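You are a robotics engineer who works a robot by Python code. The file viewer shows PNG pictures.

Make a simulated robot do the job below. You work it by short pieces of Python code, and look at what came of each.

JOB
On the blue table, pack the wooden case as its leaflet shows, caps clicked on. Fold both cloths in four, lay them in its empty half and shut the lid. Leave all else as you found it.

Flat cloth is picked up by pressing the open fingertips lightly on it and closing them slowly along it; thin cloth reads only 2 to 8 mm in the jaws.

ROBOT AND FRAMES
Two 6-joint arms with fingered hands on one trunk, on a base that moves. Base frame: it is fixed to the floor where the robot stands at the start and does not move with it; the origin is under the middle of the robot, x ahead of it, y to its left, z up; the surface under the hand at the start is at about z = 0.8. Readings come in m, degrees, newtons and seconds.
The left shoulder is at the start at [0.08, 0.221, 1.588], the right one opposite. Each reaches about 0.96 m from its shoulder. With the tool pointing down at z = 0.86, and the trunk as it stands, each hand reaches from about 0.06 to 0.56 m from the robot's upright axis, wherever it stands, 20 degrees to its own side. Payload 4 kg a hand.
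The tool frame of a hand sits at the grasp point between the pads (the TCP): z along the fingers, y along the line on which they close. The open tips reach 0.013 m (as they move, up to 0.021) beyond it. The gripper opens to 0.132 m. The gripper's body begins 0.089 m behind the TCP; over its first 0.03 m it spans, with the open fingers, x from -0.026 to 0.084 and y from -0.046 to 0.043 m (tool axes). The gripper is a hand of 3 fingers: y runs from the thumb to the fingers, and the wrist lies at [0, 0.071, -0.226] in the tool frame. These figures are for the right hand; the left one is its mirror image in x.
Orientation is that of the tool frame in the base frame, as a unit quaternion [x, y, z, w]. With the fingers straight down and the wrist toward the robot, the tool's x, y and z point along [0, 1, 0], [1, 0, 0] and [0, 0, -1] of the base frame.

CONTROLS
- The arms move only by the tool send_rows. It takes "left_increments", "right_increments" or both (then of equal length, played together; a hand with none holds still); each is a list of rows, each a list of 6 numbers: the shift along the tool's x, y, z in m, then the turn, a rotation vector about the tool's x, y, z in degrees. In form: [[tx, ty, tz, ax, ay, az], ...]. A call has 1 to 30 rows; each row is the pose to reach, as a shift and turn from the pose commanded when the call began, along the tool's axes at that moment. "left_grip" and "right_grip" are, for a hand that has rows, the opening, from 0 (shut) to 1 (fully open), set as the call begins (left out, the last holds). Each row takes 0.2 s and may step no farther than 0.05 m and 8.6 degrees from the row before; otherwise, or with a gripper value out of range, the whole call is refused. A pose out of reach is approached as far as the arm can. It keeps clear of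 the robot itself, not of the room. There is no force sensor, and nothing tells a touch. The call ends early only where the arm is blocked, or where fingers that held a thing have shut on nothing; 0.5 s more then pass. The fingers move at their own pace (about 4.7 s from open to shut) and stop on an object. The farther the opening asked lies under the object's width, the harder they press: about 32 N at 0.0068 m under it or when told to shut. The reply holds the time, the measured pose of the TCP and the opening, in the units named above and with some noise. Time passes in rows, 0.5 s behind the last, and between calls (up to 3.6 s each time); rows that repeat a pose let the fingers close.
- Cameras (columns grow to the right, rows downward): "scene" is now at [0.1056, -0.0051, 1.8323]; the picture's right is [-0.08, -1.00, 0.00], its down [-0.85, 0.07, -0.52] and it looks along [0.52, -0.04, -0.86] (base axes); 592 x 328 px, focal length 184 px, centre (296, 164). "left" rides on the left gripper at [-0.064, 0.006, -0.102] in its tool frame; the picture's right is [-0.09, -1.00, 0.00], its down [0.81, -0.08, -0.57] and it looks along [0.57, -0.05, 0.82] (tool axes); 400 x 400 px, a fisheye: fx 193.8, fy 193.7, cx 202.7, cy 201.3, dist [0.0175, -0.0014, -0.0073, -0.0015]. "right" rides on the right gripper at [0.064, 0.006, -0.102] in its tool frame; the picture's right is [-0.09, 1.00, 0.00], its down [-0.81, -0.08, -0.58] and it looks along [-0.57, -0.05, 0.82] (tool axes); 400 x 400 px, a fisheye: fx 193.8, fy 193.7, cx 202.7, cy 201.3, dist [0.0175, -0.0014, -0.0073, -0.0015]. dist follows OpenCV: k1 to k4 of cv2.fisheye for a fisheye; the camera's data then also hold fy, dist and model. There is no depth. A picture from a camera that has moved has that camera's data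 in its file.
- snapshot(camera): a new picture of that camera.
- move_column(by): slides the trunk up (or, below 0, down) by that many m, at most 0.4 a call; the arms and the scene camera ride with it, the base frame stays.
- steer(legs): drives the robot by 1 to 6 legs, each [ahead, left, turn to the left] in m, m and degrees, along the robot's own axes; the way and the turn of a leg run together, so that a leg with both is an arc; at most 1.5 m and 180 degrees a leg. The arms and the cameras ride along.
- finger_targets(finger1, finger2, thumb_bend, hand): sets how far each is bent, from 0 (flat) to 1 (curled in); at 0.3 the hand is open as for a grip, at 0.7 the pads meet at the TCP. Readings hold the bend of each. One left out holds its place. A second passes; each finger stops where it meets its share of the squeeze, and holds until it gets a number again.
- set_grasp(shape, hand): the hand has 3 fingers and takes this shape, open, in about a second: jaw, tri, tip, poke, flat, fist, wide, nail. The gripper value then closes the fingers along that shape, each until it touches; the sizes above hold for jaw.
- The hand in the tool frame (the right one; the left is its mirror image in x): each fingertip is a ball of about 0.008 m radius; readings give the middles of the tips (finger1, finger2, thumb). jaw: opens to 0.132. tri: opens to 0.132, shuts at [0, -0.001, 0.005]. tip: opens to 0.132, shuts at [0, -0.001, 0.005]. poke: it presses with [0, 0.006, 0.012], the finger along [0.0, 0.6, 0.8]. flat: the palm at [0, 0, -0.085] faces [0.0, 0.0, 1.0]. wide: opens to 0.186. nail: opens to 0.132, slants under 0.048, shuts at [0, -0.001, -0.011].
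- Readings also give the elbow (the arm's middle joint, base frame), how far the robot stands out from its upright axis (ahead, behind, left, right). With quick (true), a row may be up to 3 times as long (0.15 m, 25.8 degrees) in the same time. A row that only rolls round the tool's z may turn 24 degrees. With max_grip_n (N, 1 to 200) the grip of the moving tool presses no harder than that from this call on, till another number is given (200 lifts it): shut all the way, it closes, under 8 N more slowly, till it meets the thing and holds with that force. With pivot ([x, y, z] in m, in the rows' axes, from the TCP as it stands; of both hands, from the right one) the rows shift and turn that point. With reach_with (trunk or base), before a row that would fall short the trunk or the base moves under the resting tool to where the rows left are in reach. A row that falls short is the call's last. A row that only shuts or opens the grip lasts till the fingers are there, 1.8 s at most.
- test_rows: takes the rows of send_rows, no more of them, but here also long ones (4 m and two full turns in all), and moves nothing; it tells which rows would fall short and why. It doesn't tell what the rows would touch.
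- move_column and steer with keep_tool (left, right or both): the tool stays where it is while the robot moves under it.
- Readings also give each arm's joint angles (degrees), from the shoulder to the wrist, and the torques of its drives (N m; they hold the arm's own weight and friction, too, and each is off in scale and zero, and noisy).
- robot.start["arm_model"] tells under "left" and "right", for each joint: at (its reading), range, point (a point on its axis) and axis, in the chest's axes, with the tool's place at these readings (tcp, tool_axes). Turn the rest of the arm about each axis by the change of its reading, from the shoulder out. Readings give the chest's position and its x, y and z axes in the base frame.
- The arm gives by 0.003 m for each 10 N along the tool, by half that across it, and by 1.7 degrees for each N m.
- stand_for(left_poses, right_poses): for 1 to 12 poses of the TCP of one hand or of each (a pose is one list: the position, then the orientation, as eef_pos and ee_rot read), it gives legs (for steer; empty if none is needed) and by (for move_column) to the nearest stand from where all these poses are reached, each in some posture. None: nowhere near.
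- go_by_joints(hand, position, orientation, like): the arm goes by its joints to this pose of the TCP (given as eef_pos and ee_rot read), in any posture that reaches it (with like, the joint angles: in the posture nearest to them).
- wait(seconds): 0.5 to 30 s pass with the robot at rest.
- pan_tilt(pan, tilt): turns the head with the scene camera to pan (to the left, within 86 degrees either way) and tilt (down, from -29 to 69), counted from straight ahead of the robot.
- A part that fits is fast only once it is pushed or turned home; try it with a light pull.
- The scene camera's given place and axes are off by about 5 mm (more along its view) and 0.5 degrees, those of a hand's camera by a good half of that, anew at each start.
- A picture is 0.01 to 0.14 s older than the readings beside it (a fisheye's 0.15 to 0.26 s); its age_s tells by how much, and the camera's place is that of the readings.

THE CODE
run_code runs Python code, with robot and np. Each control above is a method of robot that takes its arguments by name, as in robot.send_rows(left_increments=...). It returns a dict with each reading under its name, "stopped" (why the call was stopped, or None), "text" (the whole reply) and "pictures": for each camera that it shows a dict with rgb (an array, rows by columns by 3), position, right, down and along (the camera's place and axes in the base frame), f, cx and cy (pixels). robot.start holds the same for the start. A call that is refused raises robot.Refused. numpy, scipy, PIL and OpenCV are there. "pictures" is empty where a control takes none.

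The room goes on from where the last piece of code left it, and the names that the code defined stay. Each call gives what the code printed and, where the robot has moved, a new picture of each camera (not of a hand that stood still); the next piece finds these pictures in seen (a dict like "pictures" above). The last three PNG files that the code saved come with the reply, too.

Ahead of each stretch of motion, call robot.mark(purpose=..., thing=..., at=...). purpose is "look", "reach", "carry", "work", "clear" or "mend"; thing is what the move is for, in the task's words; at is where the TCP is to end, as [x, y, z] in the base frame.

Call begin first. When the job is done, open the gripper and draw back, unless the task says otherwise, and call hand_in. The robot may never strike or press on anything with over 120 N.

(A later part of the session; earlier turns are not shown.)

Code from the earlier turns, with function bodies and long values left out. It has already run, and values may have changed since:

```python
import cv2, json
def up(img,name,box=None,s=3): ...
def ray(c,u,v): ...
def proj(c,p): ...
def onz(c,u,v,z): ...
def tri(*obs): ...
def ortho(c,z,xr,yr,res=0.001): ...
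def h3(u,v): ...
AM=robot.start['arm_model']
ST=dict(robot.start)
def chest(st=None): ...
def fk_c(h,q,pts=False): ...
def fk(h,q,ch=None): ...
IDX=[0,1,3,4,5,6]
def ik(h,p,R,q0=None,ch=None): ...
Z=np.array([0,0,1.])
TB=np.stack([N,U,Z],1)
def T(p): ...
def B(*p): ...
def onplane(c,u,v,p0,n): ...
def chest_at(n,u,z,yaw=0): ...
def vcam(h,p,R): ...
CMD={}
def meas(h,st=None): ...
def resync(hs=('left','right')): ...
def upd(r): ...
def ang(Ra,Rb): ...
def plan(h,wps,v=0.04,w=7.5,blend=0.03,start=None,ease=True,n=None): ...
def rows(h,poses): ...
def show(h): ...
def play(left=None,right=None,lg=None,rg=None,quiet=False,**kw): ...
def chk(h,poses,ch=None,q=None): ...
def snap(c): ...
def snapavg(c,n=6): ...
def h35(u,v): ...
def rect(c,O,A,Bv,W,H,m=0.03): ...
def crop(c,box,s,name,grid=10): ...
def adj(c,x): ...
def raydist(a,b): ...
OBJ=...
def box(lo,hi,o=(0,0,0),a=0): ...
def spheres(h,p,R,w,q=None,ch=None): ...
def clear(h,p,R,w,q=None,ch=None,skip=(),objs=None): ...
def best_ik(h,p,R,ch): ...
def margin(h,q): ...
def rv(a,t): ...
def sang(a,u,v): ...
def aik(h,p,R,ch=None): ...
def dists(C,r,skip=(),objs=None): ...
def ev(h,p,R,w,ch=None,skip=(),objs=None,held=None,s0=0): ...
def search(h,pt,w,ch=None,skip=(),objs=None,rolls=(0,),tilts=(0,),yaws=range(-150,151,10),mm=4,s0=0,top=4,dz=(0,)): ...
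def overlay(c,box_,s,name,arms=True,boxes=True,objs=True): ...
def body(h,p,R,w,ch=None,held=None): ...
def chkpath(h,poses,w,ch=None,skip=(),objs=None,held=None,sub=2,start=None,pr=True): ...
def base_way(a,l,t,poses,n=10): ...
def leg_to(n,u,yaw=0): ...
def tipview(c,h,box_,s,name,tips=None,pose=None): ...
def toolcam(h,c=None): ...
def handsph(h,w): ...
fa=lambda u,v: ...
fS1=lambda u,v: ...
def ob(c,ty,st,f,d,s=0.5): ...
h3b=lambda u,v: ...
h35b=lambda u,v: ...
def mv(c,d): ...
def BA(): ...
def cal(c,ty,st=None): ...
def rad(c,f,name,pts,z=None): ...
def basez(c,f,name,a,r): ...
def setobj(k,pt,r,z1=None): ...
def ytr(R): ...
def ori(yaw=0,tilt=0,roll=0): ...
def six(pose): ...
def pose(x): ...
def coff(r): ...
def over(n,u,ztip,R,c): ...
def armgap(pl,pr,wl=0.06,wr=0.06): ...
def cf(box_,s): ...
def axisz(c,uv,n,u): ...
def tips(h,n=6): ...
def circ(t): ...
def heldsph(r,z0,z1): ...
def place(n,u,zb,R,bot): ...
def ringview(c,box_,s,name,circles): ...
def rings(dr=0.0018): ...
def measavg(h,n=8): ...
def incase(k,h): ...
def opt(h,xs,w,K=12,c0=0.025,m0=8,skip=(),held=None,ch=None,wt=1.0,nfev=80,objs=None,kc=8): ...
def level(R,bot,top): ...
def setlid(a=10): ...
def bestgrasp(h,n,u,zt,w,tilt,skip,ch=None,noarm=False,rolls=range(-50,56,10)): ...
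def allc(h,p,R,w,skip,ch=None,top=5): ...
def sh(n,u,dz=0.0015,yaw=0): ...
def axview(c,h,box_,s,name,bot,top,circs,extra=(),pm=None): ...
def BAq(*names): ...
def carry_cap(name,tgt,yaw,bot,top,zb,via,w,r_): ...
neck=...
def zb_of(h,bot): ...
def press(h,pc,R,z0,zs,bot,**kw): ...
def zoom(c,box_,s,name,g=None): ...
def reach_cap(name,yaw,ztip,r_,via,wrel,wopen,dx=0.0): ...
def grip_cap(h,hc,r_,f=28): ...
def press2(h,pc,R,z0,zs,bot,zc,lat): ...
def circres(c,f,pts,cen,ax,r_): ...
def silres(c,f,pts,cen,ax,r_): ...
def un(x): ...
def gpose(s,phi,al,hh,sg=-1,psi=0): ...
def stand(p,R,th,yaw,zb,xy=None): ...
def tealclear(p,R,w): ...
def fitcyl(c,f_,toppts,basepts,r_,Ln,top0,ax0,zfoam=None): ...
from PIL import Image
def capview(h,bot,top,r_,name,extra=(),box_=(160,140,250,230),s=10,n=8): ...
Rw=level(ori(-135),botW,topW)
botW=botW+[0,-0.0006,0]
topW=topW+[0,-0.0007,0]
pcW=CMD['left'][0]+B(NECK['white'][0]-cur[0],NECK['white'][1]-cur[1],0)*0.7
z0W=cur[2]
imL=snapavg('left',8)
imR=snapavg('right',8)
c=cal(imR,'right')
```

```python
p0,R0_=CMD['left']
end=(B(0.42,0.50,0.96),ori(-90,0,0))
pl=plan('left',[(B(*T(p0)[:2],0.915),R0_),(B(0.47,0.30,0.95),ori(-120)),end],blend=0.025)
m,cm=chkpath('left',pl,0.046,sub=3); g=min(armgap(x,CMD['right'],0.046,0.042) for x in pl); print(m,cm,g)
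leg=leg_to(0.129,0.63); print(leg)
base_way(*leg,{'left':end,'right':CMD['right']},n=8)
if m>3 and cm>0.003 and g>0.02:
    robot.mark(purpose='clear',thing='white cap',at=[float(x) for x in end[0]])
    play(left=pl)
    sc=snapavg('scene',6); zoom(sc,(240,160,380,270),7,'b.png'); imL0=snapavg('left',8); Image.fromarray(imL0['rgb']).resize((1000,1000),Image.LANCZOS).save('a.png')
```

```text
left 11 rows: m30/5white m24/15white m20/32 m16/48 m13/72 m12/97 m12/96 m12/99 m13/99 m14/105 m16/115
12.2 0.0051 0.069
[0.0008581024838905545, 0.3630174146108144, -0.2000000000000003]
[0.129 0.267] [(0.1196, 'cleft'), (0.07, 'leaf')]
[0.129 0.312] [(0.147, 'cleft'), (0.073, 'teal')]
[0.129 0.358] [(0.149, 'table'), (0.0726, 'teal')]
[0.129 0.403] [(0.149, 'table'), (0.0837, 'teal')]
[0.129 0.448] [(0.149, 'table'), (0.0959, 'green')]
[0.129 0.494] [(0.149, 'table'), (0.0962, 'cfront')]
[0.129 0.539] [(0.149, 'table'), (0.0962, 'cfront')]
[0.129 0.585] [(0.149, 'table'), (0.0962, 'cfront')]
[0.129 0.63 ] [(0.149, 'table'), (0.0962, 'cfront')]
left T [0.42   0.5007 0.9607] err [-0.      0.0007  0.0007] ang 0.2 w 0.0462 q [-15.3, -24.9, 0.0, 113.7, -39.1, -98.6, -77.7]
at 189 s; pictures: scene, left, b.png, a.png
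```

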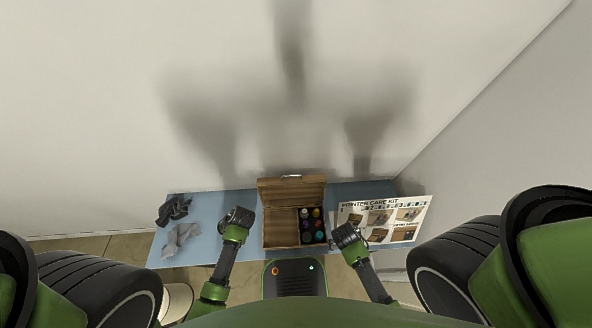

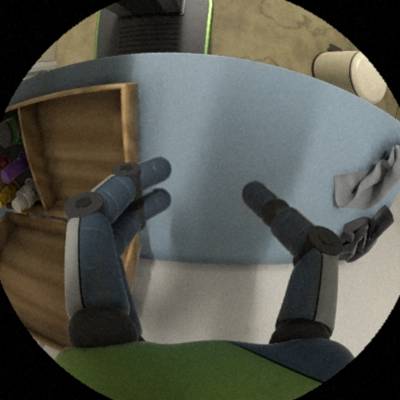

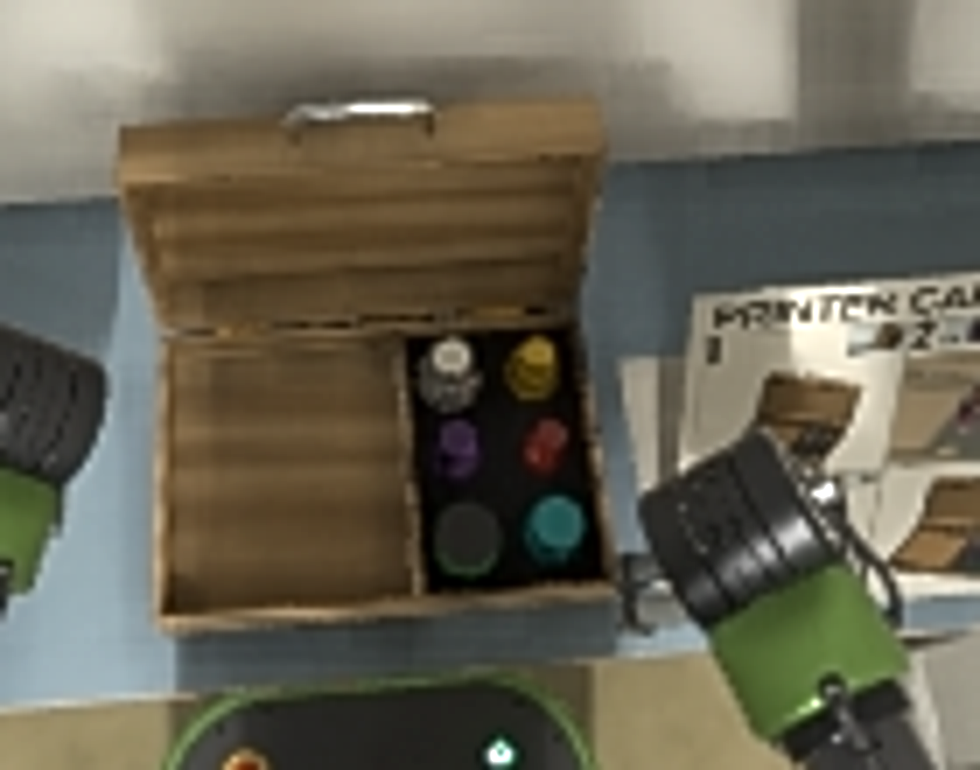

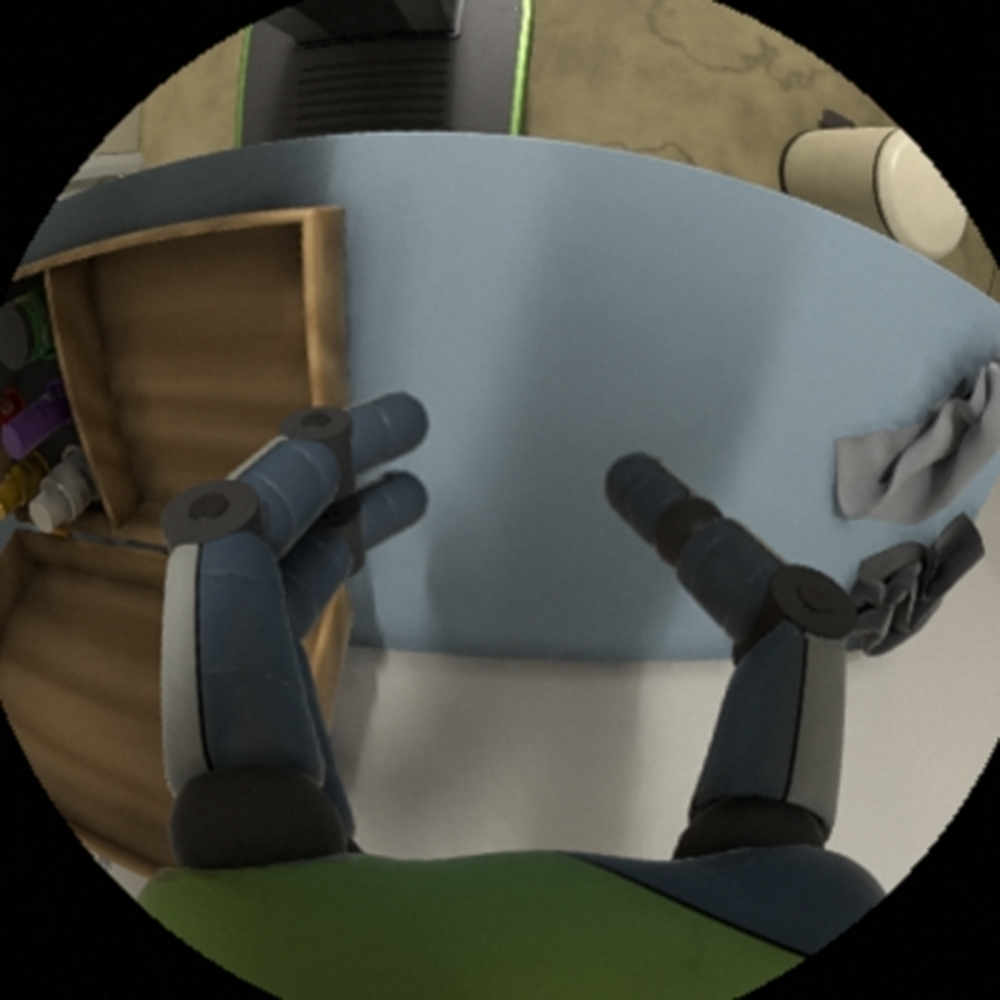

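```python
scPre=sc; imRpre=snapavg('right',6)
robot.mark(purpose='reach',thing='light grey cloth',at=[float(x) for x in B(0.42,0.863,0.96)])
r=upd(robot.steer(legs=[leg])); print(r['stopped'],r['robot x, y, heading'],T(np.array([*r['robot x, y, heading'][:2],0]))); resync()
print(six(CMD['left']),six(CMD['right']))
imL1=snapavg('left',10); Image.fromarray(imL1['rgb']).resize((1200,1200),Image.LANCZOS).save('a.png')
imR1=snapavg('right',10); sc1=snapavg('scene',10); overlay(cal(sc1,'scene'),(190,150,450,290),4,'b.png',arms=False)
```

```text
None [0.3469, 0.5383, -21.3] [0.1309 0.6269 0.    ]
[  0.4222   0.8622   0.9598 -90.4506  -0.1127  -0.0213] [ 0.3323  0.4226  0.9557 84.9753 11.9178 -0.074 ]
at 192 s; pictures: scene, right, left, a.png, b.png
```

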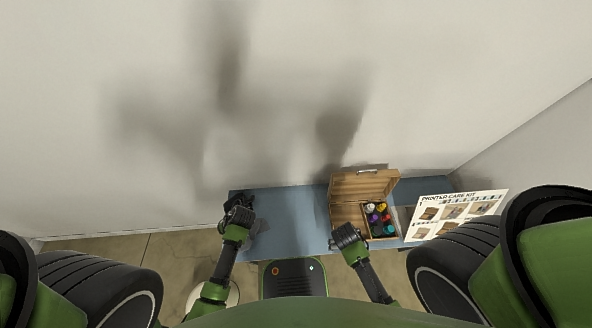

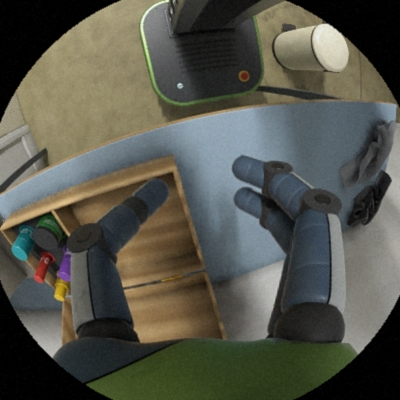

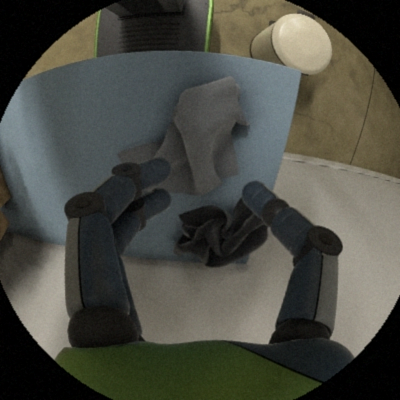

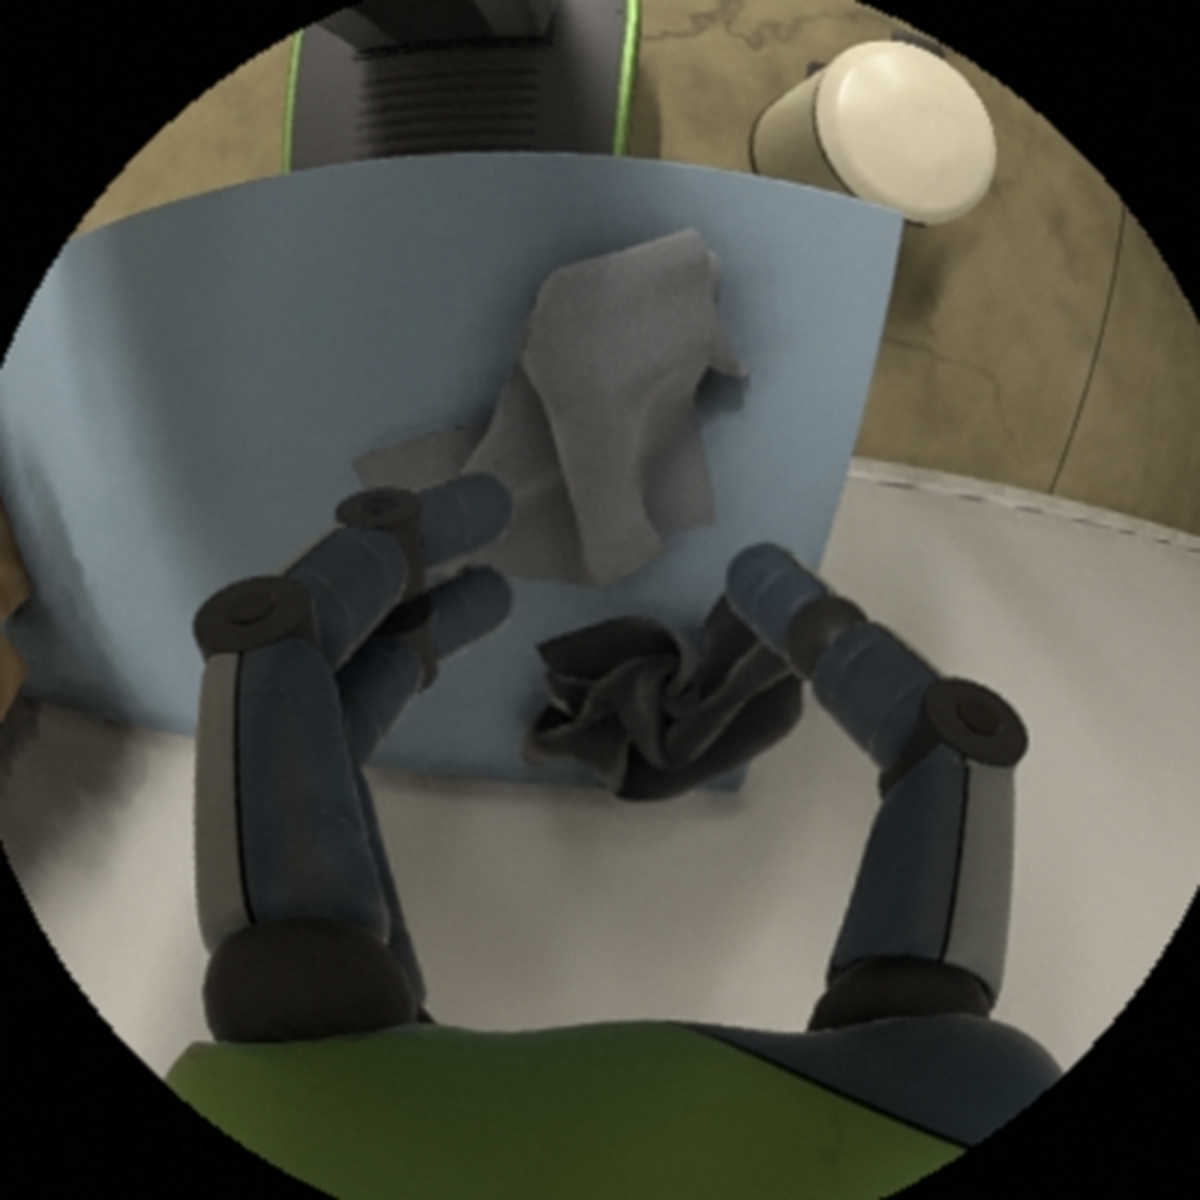

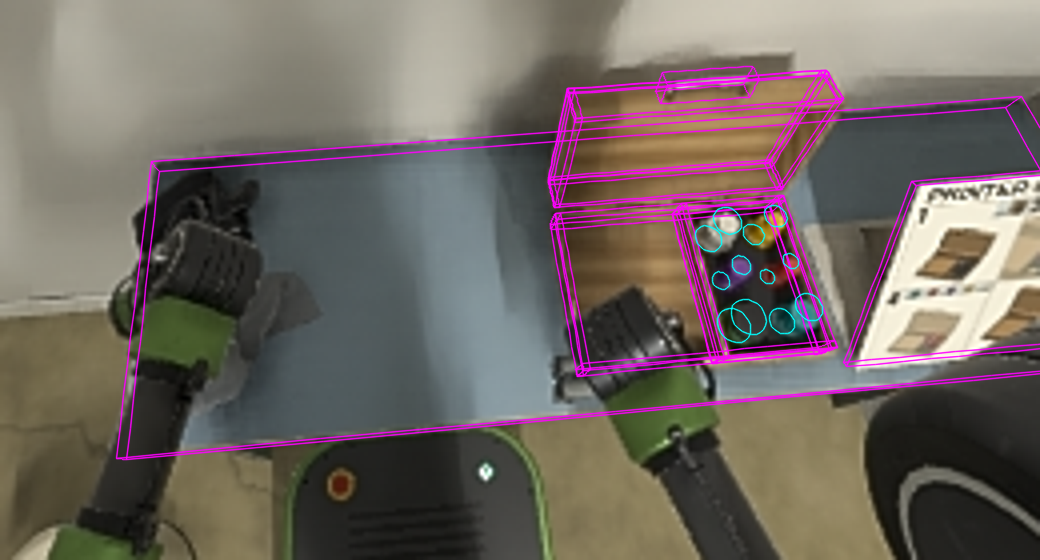

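```python
def orthoT(c,z,nr,ur,res=0.0005,name=None,gain=None,grid=0.05,gamma=1.0,marks=()):
    ns=np.arange(nr[1],nr[0],-res); us=np.arange(ur[1],ur[0],-res); N,U=np.meshgrid(ns,us,indexing='ij')
    uv=proj(c,np.stack([N,U,np.full_like(N,z)],-1)@TB.T).astype(np.float32)
    a=cv2.remap(np.asarray(c['rgb']).astype(np.float32),uv[...,0],uv[...,1],cv2.INTER_CUBIC)
    a=np.clip(a*(gain or 240/np.percentile(a,99)),0,255); a=(255*(a/255)**gamma).astype(np.uint8); a=np.ascontiguousarray(a)
    for n in np.arange(np.ceil(nr[0]/grid)*grid,nr[1],grid):
        y=int((nr[1]-n)/res); cv2.putText(a,'%.2f'%n,(2,y+4),0,0.42,(255,255,0),1)
        for u in np.arange(np.ceil(ur[0]/grid)*grid,ur[1],grid): cv2.drawMarker(a,(int((ur[1]-u)/res),y),(255,255,0),0,6)
    for u in np.arange(np.ceil(ur[0]/grid)*grid,ur[1],grid): cv2.putText(a,'%.2f'%u,(int((ur[1]-u)/res)-15,12),0,0.42,(255,255,0),1)
    for m in marks: cv2.circle(a,(int((ur[1]-m[1])/res),int((nr[1]-m[0])/res)),5,(255,0,255),1)
    if name: Image.fromarray(a).save(name)
    return lambda x,y:(round(nr[1]-y*res,4),round(ur[1]-x*res,4))
cL1=cal(imL1,'left'); cR1=cal(imR1,'right')
fo=orthoT(cL1,0.803,(0.28,0.76),(0.62,1.08),0.00045,'a.png',gamma=0.8)
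orthoT(cR1,0.844,(0.28,0.66),(0.04,0.50),0.0005,'b.png')
zoom(imL0,(310,125,400,275),7,'c.png')
```

```text
at 192 s; pictures: a.png, b.png, c.png
```

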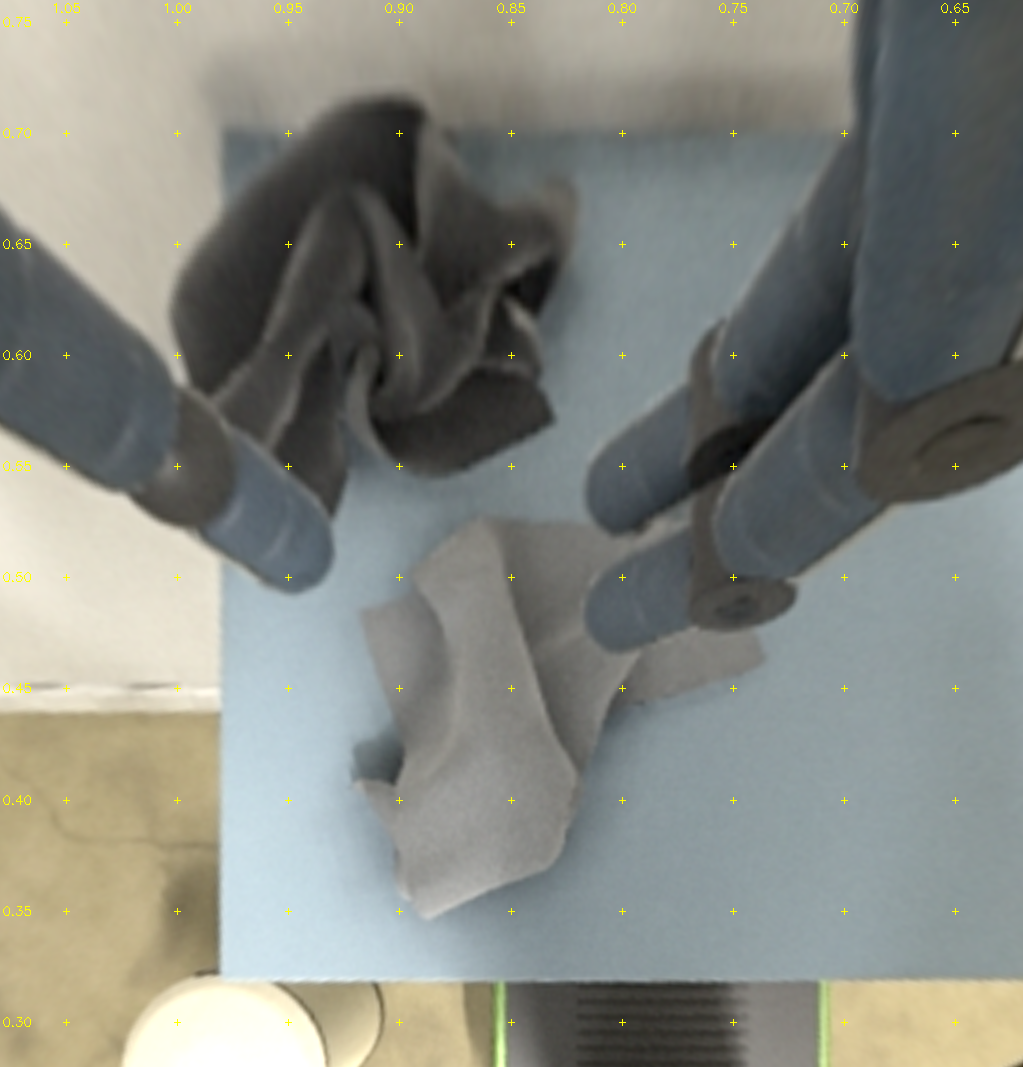

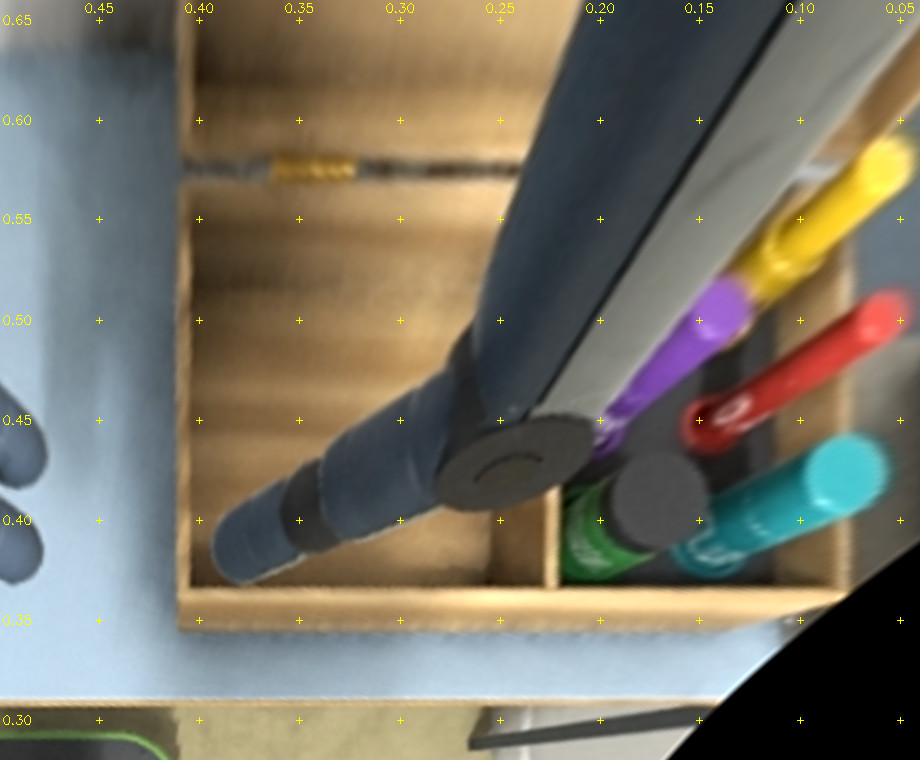

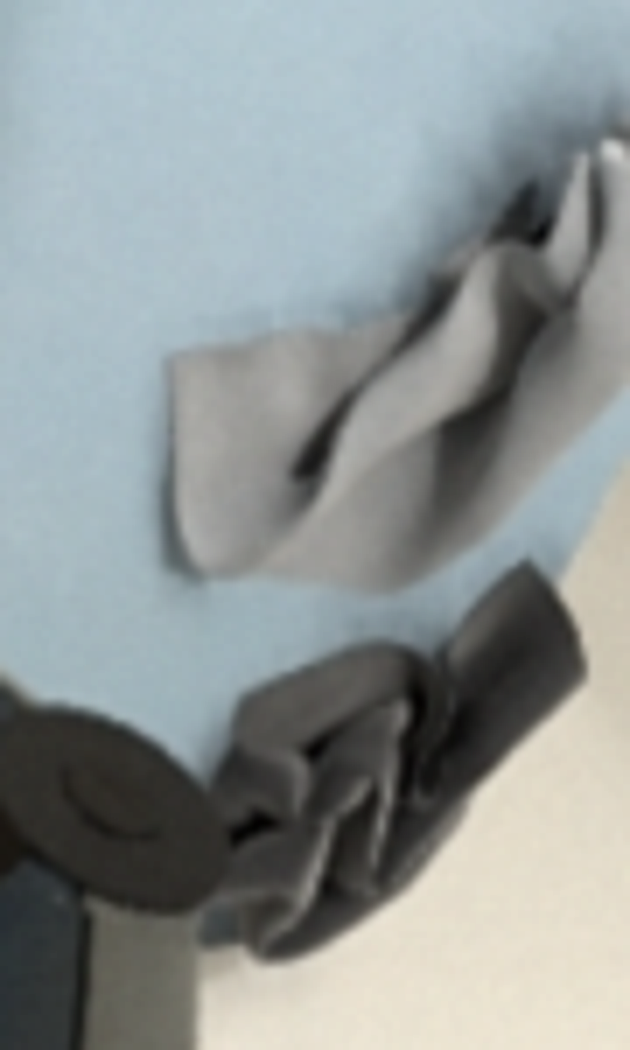

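```python
def snapf(cam,n=16):
    ps=[snap(cam) for _ in range(n)]; o=dict(ps[-1]); o['rgb']=np.mean([p['rgb'].astype(float) for p in ps],0)
    for k in('position','right','down','along'): o[k]=np.mean([p[k] for p in ps],0)
    return cal(o,cam)
def enh(c,box_,s,name,lo=1,hi=99.5,sharp=1.0,grid=10,rot=False,gamma=1.0,pts=()):
    a=np.asarray(c['rgb']).astype(np.float32); a=a+sharp*(a-cv2.GaussianBlur(a,(0,0),1.5)); a=a[box_[1]:box_[3],box_[0]:box_[2]]
    l,h_=np.percentile(a,lo),np.percentile(a,hi); a=cv2.resize(a,None,fx=s,fy=s,interpolation=cv2.INTER_CUBIC); a=(255*np.clip((a-l)/(h_-l),0,1)**gamma).astype(np.uint8)
    for P in pts:
        x=(proj(c,P)-box_[:2]+.5)*s-.5; cv2.circle(a,tuple(int(round(k)) for k in x),4,(255,0,255),1)
    if rot: a=np.ascontiguousarray(a[::-1,::-1])
    for x in range((box_[0]//grid+1)*grid,box_[2],grid):
        X=int((x-box_[0]+.5)*s); X=a.shape[1]-1-X if rot else X; cv2.line(a,(X,0),(X,8),(255,255,0),1); cv2.putText(a,str(x),(X-12,20),0,0.38,(255,255,0),1)
    for y in range((box_[1]//grid+1)*grid,box_[3],grid):
        Y=int((y-box_[1]+.5)*s); Y=a.shape[0]-1-Y if rot else Y; cv2.line(a,(0,Y),(8,Y),(255,255,0),1); cv2.putText(a,str(y),(10,Y+4),0,0.38,(255,255,0),1)
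    Image.fromarray(a).save(name)
cL1=snapf('left',30); cR1=snapf('right',30)
enh(cL1,(110,65,260,205),7,'a.png',rot=True)
enh(cR1,(330,110,400,235),8,'b.png',rot=True,gamma=0.8)
enh(cL1,(168,190,278,275),9,'c.png',rot=True,hi=75,gamma=0.8)
```

```text
at 192 s; pictures: a.png, b.png, c.png
```

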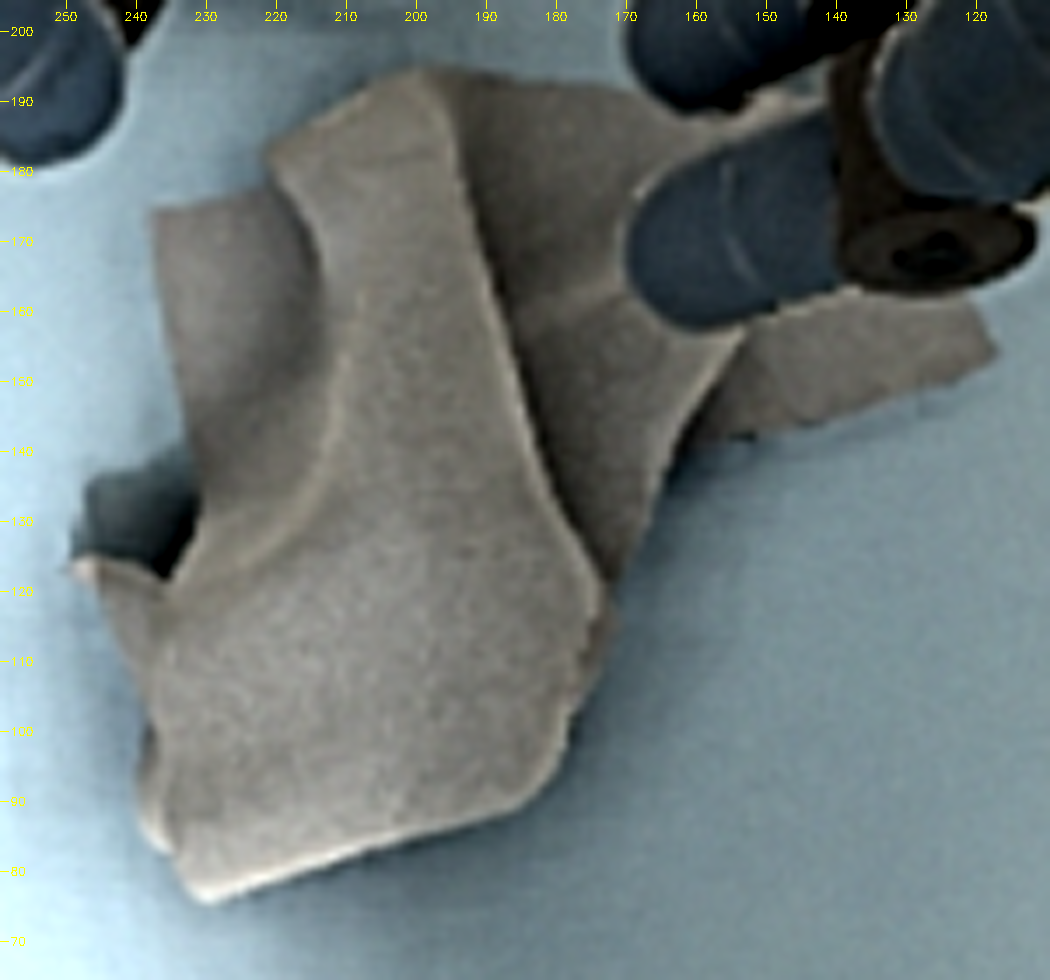

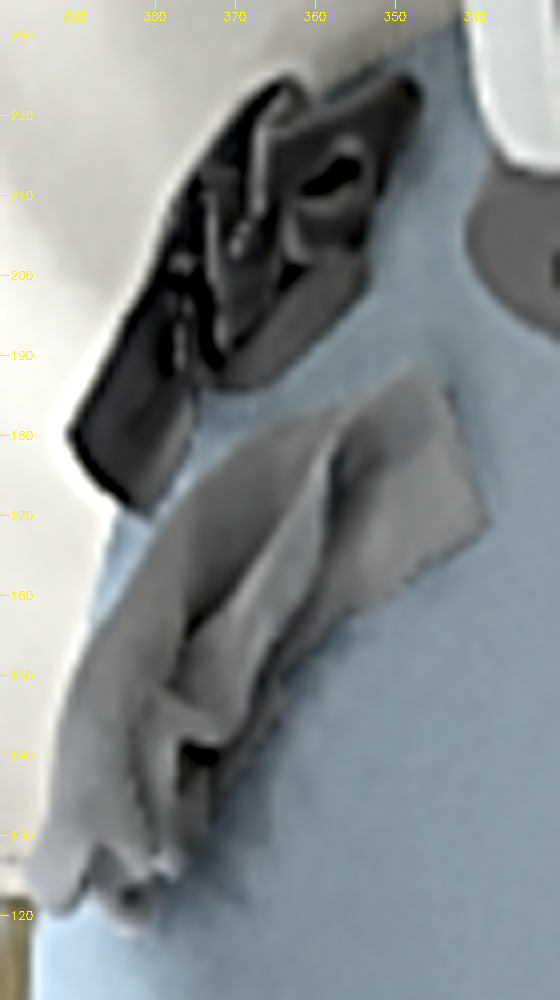

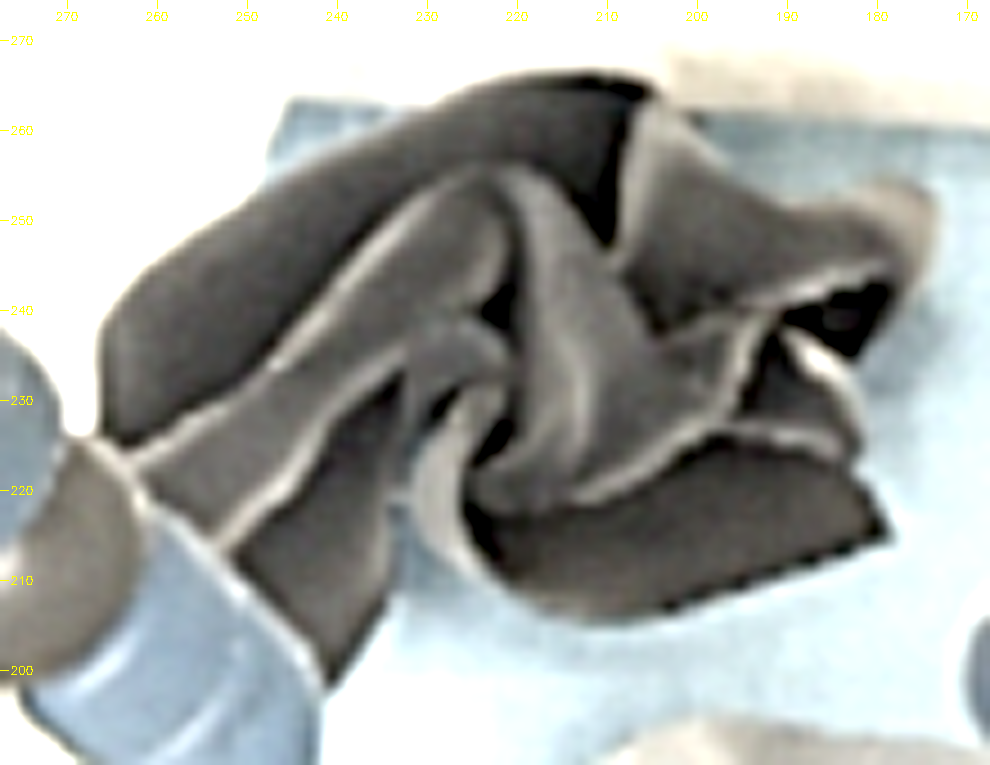

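```python
for nm,uv in {'A':(117,154.3),'A-e1':(122,163),'A-e2':(158,141),'B':(238,174.5),'B-e1':(221,177.5),'B-e2':(232.5,142)}.items(): print(nm,T(onz(cL1,*uv,0.802)).round(4))
print('A stereo',[T(x) if i==0 else x for i,x in enumerate(tri((cL1,117,154.3),(cR1,338,169.3)))])
print('R2 stereo',[T(x) if i==0 else x for i,x in enumerate(tri((cL1,230,75.5),(cR1,393,120.5)))])
def yawmap(h,pt,t=0,ro=0,ys=range(-180,180,15),w=0.03): print(h,pt,t,ro,' '.join('%d:%d'%(y,ev(h,B(*pt),ori(y,t,ro),w)[0]) for y in ys if ev(h,B(*pt),ori(y,t,ro),w)[0]>0))
yawmap('left',(0.465,0.89,0.813)); yawmap('right',(0.47,0.77,0.813))
for h,u in(('left',0.76),('right',0.54)):
    for n,z in((0.5,1.1),(0.6,1.08),(0.42,0.93),(0.6,0.82),(0.4,0.82)): yawmap(h,(n,u,z))
```

```text
A [0.4641 0.7352 0.802 ]
A-e1 [0.4784 0.7418 0.802 ]
A-e2 [0.4422 0.7994 0.802 ]
B [0.4859 0.9188 0.802 ]
B-e1 [0.4934 0.8937 0.802 ]
B-e2 [0.4361 0.9026 0.802 ]
A stereo [array([0.465 , 0.7348, 0.8017]), [0.0007, 0.0007]]
R2 stereo [array([0.3487, 0.8824, 0.8417]), [0.0007, 0.0007]]
left (0.465, 0.89, 0.813) 0 0 -180:18 -165:9 -150:44 -135:47 -120:49 -105:48 -90:39 -75:30 -60:23 -45:18 -30:13 -15:10 0:9 15:9 30:10 45:13 60:17 75:22 90:29 105:37 120:46 135:49 150:47 165:45
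right (0.47, 0.77, 0.813) 0 0 -180:44 -165:46 -150:44 -135:14 -120:7 -105:39 -90:51 -75:47 -60:41 -45:33 150:32 165:40
left (0.5, 0.76, 1.1) 0 0 -180:12 -165:14 -150:16 -135:14 -120:5 90:7 105:17 120:16 135:14 150:7
left (0.6, 0.76, 1.08) 0 0 -180:6 -165:23 -150:30 -135:21 -120:13 -105:4 75:1 90:10 105:19 120:27 135:27 150:11
left (0.42, 0.76, 0.93) 0 0 -180:34 -165:35 -150:37 -135:32 -120:22 -105:13 -90:5 45:5 60:13 75:22 90:33 105:37 120:35 135:34 150:7 165:8
left (0.6, 0.76, 0.82) 0 0 -180:21 -165:48 -150:62 -135:57 -120:48 -105:39 -90:33 -75:27 -60:24 -45:23 15:23 30:23 45:26 60:31 75:37 90:45 105:54 120:61 135:54 150:30
left (0.4, 0.76, 0.82) 0 0 -180:39 -165:40 -150:43 -135:44 -120:34 -105:27 -90:20 -75:15 -60:11 -45:8 -30:7 -15:7 0:9 15:12 30:16 45:22 60:29 75:37 90:44 105:42 120:40 135:38 150:9 165:24
right (0.5, 0.54, 1.1) 0 0 -180:16 -165:3 -135:16 -120:17 -105:19 -90:12 -75:3 120:1 135:10 150:19 165:17
right (0.6, 0.54, 1.08) 0 0 -180:13 -150:5 -135:21 -120:31 -105:23 -90:14 -75:5 105:1 120:10 135:18 150:27 165:29
right (0.42, 0.54, 0.93) 0 0 -180:37 -165:24 -135:18 -120:36 -105:38 -90:39 -75:29 -60:19 -45:10 -30:3 90:1 105:8 120:17 135:26 150:37 165:38
right (0.6, 0.54, 0.82) 0 0 -180:33 -165:0 -150:18 -135:46 -120:59 -105:56 -90:49 -75:41 -60:34 -45:30 -30:25 75:28 90:32 105:38 120:45 135:54 150:58 165:56
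right (0.4, 0.54, 0.82) 0 0 -180:43 -165:41 -150:6 -135:23 -120:42 -105:43 -90:46 -75:44 -60:35 -45:27 -30:20 -15:15 0:11 15:8 30:7 45:7 60:9 75:12 90:17 105:22 120:30 135:38 150:47 165:45
at 192 s; pictures: none, as the robot has not moved
```

```python
for y in (75,90,105,120,135,150,180,-135,-90,-60,-30,0,30):
    q,ex,o,ax=aik('right',B(0.47,0.77,0.813),ori(y)); print(y,q.round(0),round(ex,3),T(o[2]).round(2),T(o[4]).round(2))
print(IDX)
for y in (-30,0,30,60):
    q,ex,o,ax=aik('right',B(0.6,0.54,0.82),ori(y)); print(y,q.round(0),round(ex,3))
print(ST['right_joint angles'],aik('right',*meas('right'))[0].round(1))
```

```text
75 [-57.  37.   0.  12. -11. -88. -14.] 0.036 [0.35 0.62 1.31] [0.49 0.84 1.04]
90 [-59.  37.   0.  12. -19. -85. -23.] 0.031 [0.34 0.63 1.31] [0.47 0.84 1.04]
105 [-61.  36.   0.  12. -27. -80. -32.] 0.023 [0.33 0.63 1.31] [0.45 0.84 1.04]
120 [-62.  35.   0.  12. -34. -74. -41.] 0.013 [0.32 0.63 1.3 ] [0.43 0.83 1.04]
135 [-63.  31.   0.  20. -40. -70. -51.] 0.002 [0.31 0.61 1.29] [0.42 0.82 1.04]
150 [-63.  23.   0.  34. -44. -67. -65.] -0.009 [0.29 0.57 1.26] [0.41 0.81 1.04]
180 [-62.  14.   0.  48. -47. -51. -91.] -0.031 [0.27 0.52 1.23] [0.4  0.77 1.04]
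-135 [ -56.    8.    0.   57.  -16.  -26. -157.] -0.05 [0.26 0.48 1.22] [0.42 0.72 1.04]
-90 [-48.  10.   0.  53.  43. -40. 110.] -0.041 [0.28 0.49 1.23] [0.47 0.7  1.04]
-60 [-45.  17.   0.  43.  47. -58.  80.] -0.023 [0.31 0.51 1.24] [0.51 0.71 1.04]
-30 [-45.  29.   0.  24.  41. -70.  54.] 0.0 [0.36 0.56 1.28] [0.53 0.73 1.04]
0 [-48.  36.   0.  12.  29. -79.  34.] 0.021 [0.38 0.59 1.31] [0.54 0.77 1.04]
30 [-51.  37.   0.  12.  13. -88.  16.] 0.035 [0.37 0.61 1.31] [0.53 0.81 1.04]
[0, 1, 3, 4, 5, 6]
-30 [-12.  28.   0.  27.  26. -87.  33.] -0.002
0 [-16.  36.   0.  12.  10. -87.  12.] 0.01
30 [-20.  36.   0.  12.  -6. -88.  -7.] 0.011
60 [-24.  31.   0.  22. -22. -87. -28.] 0.002
[-16.9, -38.8, 0.0, 121.6, -25.9, -93.6, -67.3] [-16.6 -38.2   0.  121.3 -26.  -93.8 -67.8]
at 192 s; pictures: none, as the robot has not moved
```

```python
def ym(h,pt,ch,t=0,ro=0,ys=range(-180,180,15),w=0.03):
    es=[(y,ev(h,B(*pt),ori(y,t,ro),w,ch,skip=('table',))) for y in ys]
    print(h,pt,t,ro,' '.join('%d:%d%s'%(y,e[0],'' if e[1]>0.02 else '!') for y,e in es if e[0]>2))
for cz in (1.50,):
    ch=chest_at(0.131,0.627,cz); print('chest',cz)
    ym('left',(0.465,0.89,0.813),ch); ym('right',(0.47,0.77,0.813),ch); ym('right',(0.58,0.85,0.813),ch)
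    for h,u in(('left',0.76),('right',0.54)):
        for n,z,t in((0.5,1.08,0),(0.5,1.08,-30),(0.6,1.08,-30),(0.42,0.93,0),(0.42,0.93,-20),(0.62,0.815,0),(0.36,0.815,0)): ym(h,(n,u,z),ch,t)
```

```text
chest 1.5
left (0.465, 0.89, 0.813) 0 0 -180:12 -165:4 -150:32 -135:41 -120:43 -105:38 -90:28 -75:18 -60:11 -45:4 60:2 75:9 90:16 105:25 120:35 135:44 150:42 165:38
right (0.47, 0.77, 0.813) 0 0 -180:44 -165:46 -150:31 -135:8 -120:2 -105:26 -90:46 -75:52 -60:42 -45:33 -30:25 -15:18 0:12 15:8 30:5 45:4 60:4 75:5 90:7 105:11 120:16 135:23 150:31 165:40
right (0.58, 0.85, 0.813) 0 0 -180:31 -165:38 -150:30 -120:12 -105:38 -90:36 -75:27
left (0.5, 0.76, 1.08) 0 0 -180:5 -165:6 -150:8 -135:5 105:7 120:8 135:6 150:5
left (0.5, 0.76, 1.08) -30 0 -180:3 -165:7 -150:11 -135:11 90:2 105:14 120:10 135:6 150:3
left (0.6, 0.76, 1.08) -30 0 -180:13 -165:16 -150:21 -135:22 -120:9 90:5 105:18 120:23 135:17 150:13
left (0.42, 0.76, 0.93) 0 0 -180:19 -165:20 -150:21 -135:22 -120:11 -105:2 60:2 75:11 90:21 105:21 120:20 135:19 150:5 165:5
left (0.42, 0.76, 0.93) -20 0 -180:21 -165:23 -150:24 -135:11 90:11 105:24 120:24 135:21 150:20 165:20
left (0.62, 0.76, 0.815) 0 0 -180:12 -165:35 -150:53 -135:46 -120:37 -105:28 -90:20 -75:13 -60:7! -45:3! 15:2! 30:5! 45:10! 60:17! 75:24! 90:33! 105:42! 120:52! 135:43 150:22
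left (0.36, 0.76, 0.815) 0 0 -180:29 -165:31 -150:33 -135:29 -120:20 -105:13 -90:6 30:6 45:12 60:20 75:29 90:33 105:31 120:29 135:27 165:27
right (0.5, 0.54, 1.08) 0 0 -180:8 -135:8 -120:9 -105:11 -90:3 150:9 165:10
right (0.5, 0.54, 1.08) -30 0 -180:6 -165:4 -150:4 -135:5 -120:9 -105:14 -90:9 135:6 150:16 165:11
right (0.6, 0.54, 1.08) -30 0 -180:15 -150:14 -135:17 -120:22 -105:24 -90:11 120:5 135:17 150:25 165:19
right (0.42, 0.54, 0.93) 0 0 -180:21 -165:19 -135:12 -120:21 -105:22 -90:24 -75:18 -60:8 120:5 135:15 150:24 165:22
right (0.42, 0.54, 0.93) -20 0 -180:24 -165:22 -150:5 -135:22 -120:23 -105:26 -90:22 -75:9 135:6 150:18 165:27
right (0.62, 0.54, 0.815) 0 0 -180:22 -150:12 -135:35 -120:53! -105:47! -90:37! -75:28! -60:20! -45:14! -30:8! -15:4! 0:2! 45:3! 60:7! 75:11 90:18 105:25 120:34 135:43 150:53 165:43
right (0.36, 0.54, 0.815) 0 0 -180:34 -165:32 -150:20 -120:31 -105:33 -90:35 -75:38 -60:28 -45:19 -30:11 -15:4 105:7 120:15 135:23 150:33 165:36
at 192 s; pictures: none, as the robot has not moved
```

```python
def hd(a): return np.array([np.cos(np.radians(a)),np.sin(np.radians(a))])
ch=chest_at(0.131,0.627,1.522)
print([ev(h,CMD[h][0]-Z*0.065,CMD[h][1],0.045,ch) for h in('left','right')])
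ym('right',(0.47,0.77,0.811),ch,ys=range(90,150,5))
Bc=np.array([0.4859,0.9188]); yB=-153
thB=Bc+0.009*hd(-162)+0.013*hd(-73); cB=thB+0.022*hd(yB); print(thB,cB,[thB+0.044*hd(yB)+s*0.012*hd(yB+90) for s in(1,-1)])
print(ev('left',B(*cB,0.812),ori(yB),0.028,ch,skip=('table',)),ev('left',B(*cB,0.86),ori(yB),0.028,ch,skip=('table',)))
robot.mark(purpose='reach',thing='light grey cloth, left corner',at=[float(x) for x in B(*cB,0.812)])
r=upd(robot.move_column(by=-0.065)); print(r['stopped'],r['chest position']); resync(); print(six(CMD['left']),six(CMD['right']))
cL2=snapf('left',16); enh(cL2,(90,30,290,215),5,'a.png',rot=True)
```

```text
[(16.6, 0.0837, 'table', 0), (20.8, 0.0393, 'cfront', 14)]
right (0.47, 0.77, 0.811) 0 0 90:14 95:14 100:15 105:17 110:18 115:19 120:21 125:23 130:25 135:27 140:30 145:32
[0.4811 0.9036] [0.4615 0.8936] [array([0.4474, 0.8729]), array([0.4365, 0.8943])]
(28.5, 0.1932, 'wall', 18) (24.4, 0.1932, 'wall', 18)
None [0.347, 0.5387, 1.5223]
[  0.4224   0.8611   0.8954 -90.4506  -0.1127  -0.0213] [ 0.3327  0.4214  0.8911 84.8618 11.9152 -0.0622]
at 194 s; pictures: scene, right, left, a.png
```

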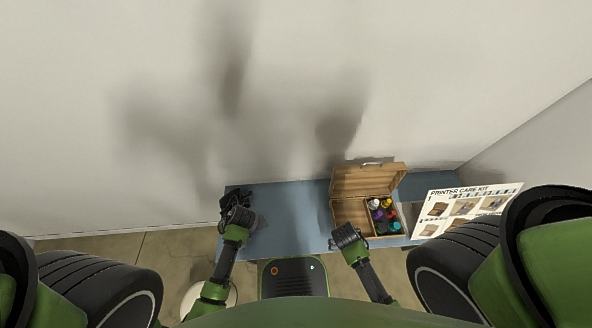

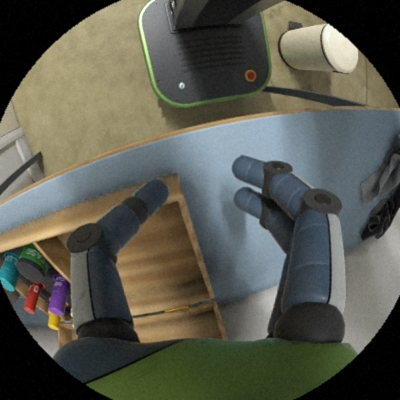

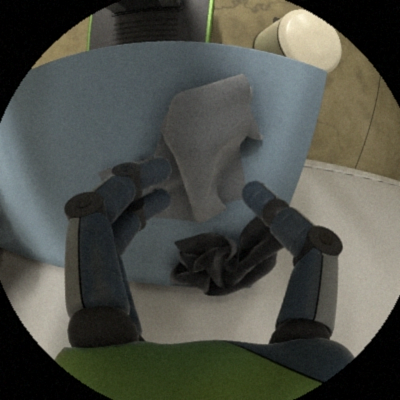

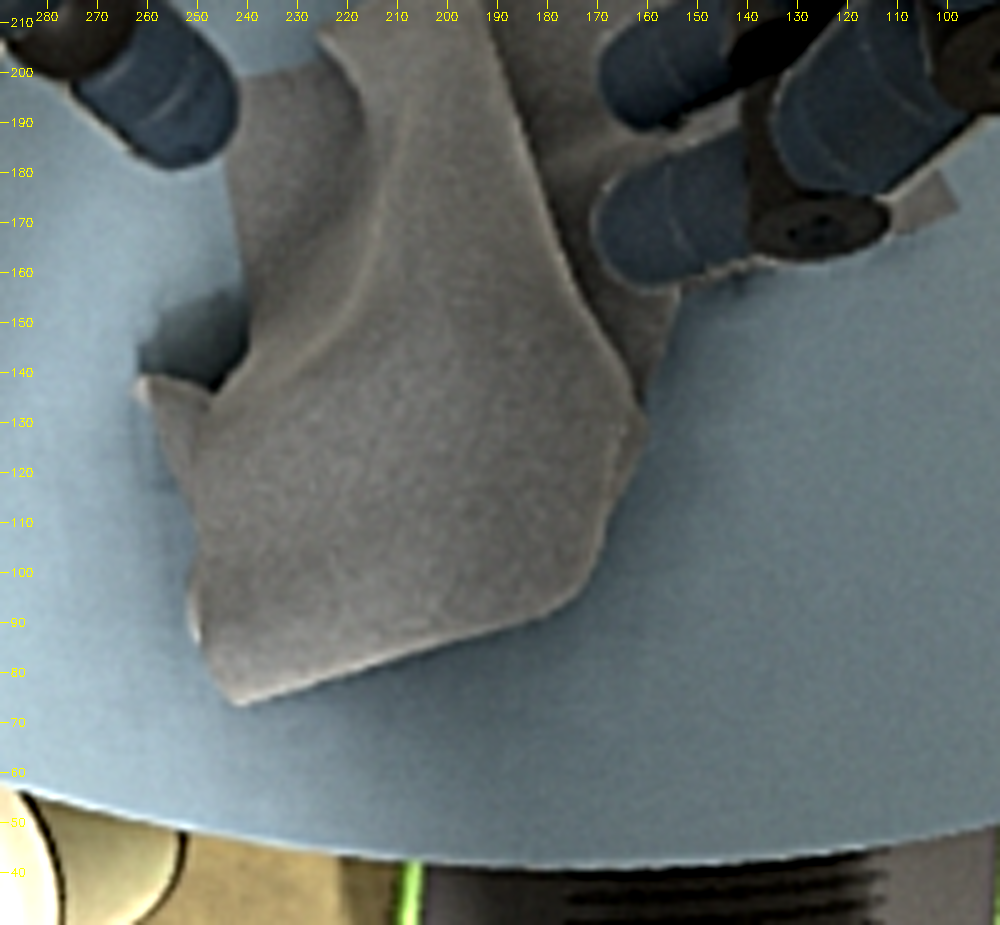

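```python
RB=ori(yB); hovB=(B(*cB,0.853),RB)
pl=plan('left',[(B(0.45,0.885,0.885),ori(-135)),(hovB[0]+Z*0.001,RB)],blend=0.02)+[hovB]
stA=(B(0.44,0.61,0.875),ori(118))
plr=plan('right',[(B(0.38,0.50,0.895),ori(100,6)),(stA[0]+Z*0.001,stA[1])],blend=0.03,n=len(pl)-1)+[stA]
a=chkpath('left',pl,0.028); b=chkpath('right',plr,0.032); g=min(armgap(x,y,0.03,0.032) for x,y in zip(pl,plr)); print(g,armgap((B(*cB,0.812),RB),stA))
if a[0]>3 and b[0]>3 and min(a[1],b[1])>0.015 and g>0.03:
    play(left=pl,right=plr,lg=0.028/0.132,rg=0.032/0.132)
    cL3=snapf('left',16); cR3=snapf('right',16)
    def tipsW(h,p=None,R=None):
        if p is None: p,R=meas(h)
        return [p+R@np.array(x) for x in ST[h+'_fingertips']]
    enh(cL3,(100,80,320,260),4,'a.png',pts=[B(*T(x)[:2],0.802) for x in tipsW('left')]+[B(*Bc,0.802)])
    enh(cR3,(240,100,400,270),5,'b.png',rot=True,gamma=0.8)
```

```text
left 11 rows: m17/83 m22/81 m28/80 m33/78 m33/75 m33/70 m34/64 m35/56 m29/47 m24/43 m24/42
right 11 rows: m18/36 m14/36 m11/46 m9/63 m8/78 m8/75 m8/71 m8/68 m9/66 m9/65 m10/64
0.086 0.096
left T [0.461  0.894  0.8526] err [-0.0005  0.0004 -0.0004] ang 0.1 w 0.0264 q [4.1, -28.2, 0.0, 108.4, -21.2, -44.4, -146.6]
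right T [0.4396 0.6091 0.8743] err [-0.0004 -0.0009 -0.0007] ang 0.2 w 0.0314 q [-53.7, -7.5, 0.0, 96.3, -37.0, -105.2, -69.1]
at 197 s; pictures: scene, right, left, a.png, b.png
```

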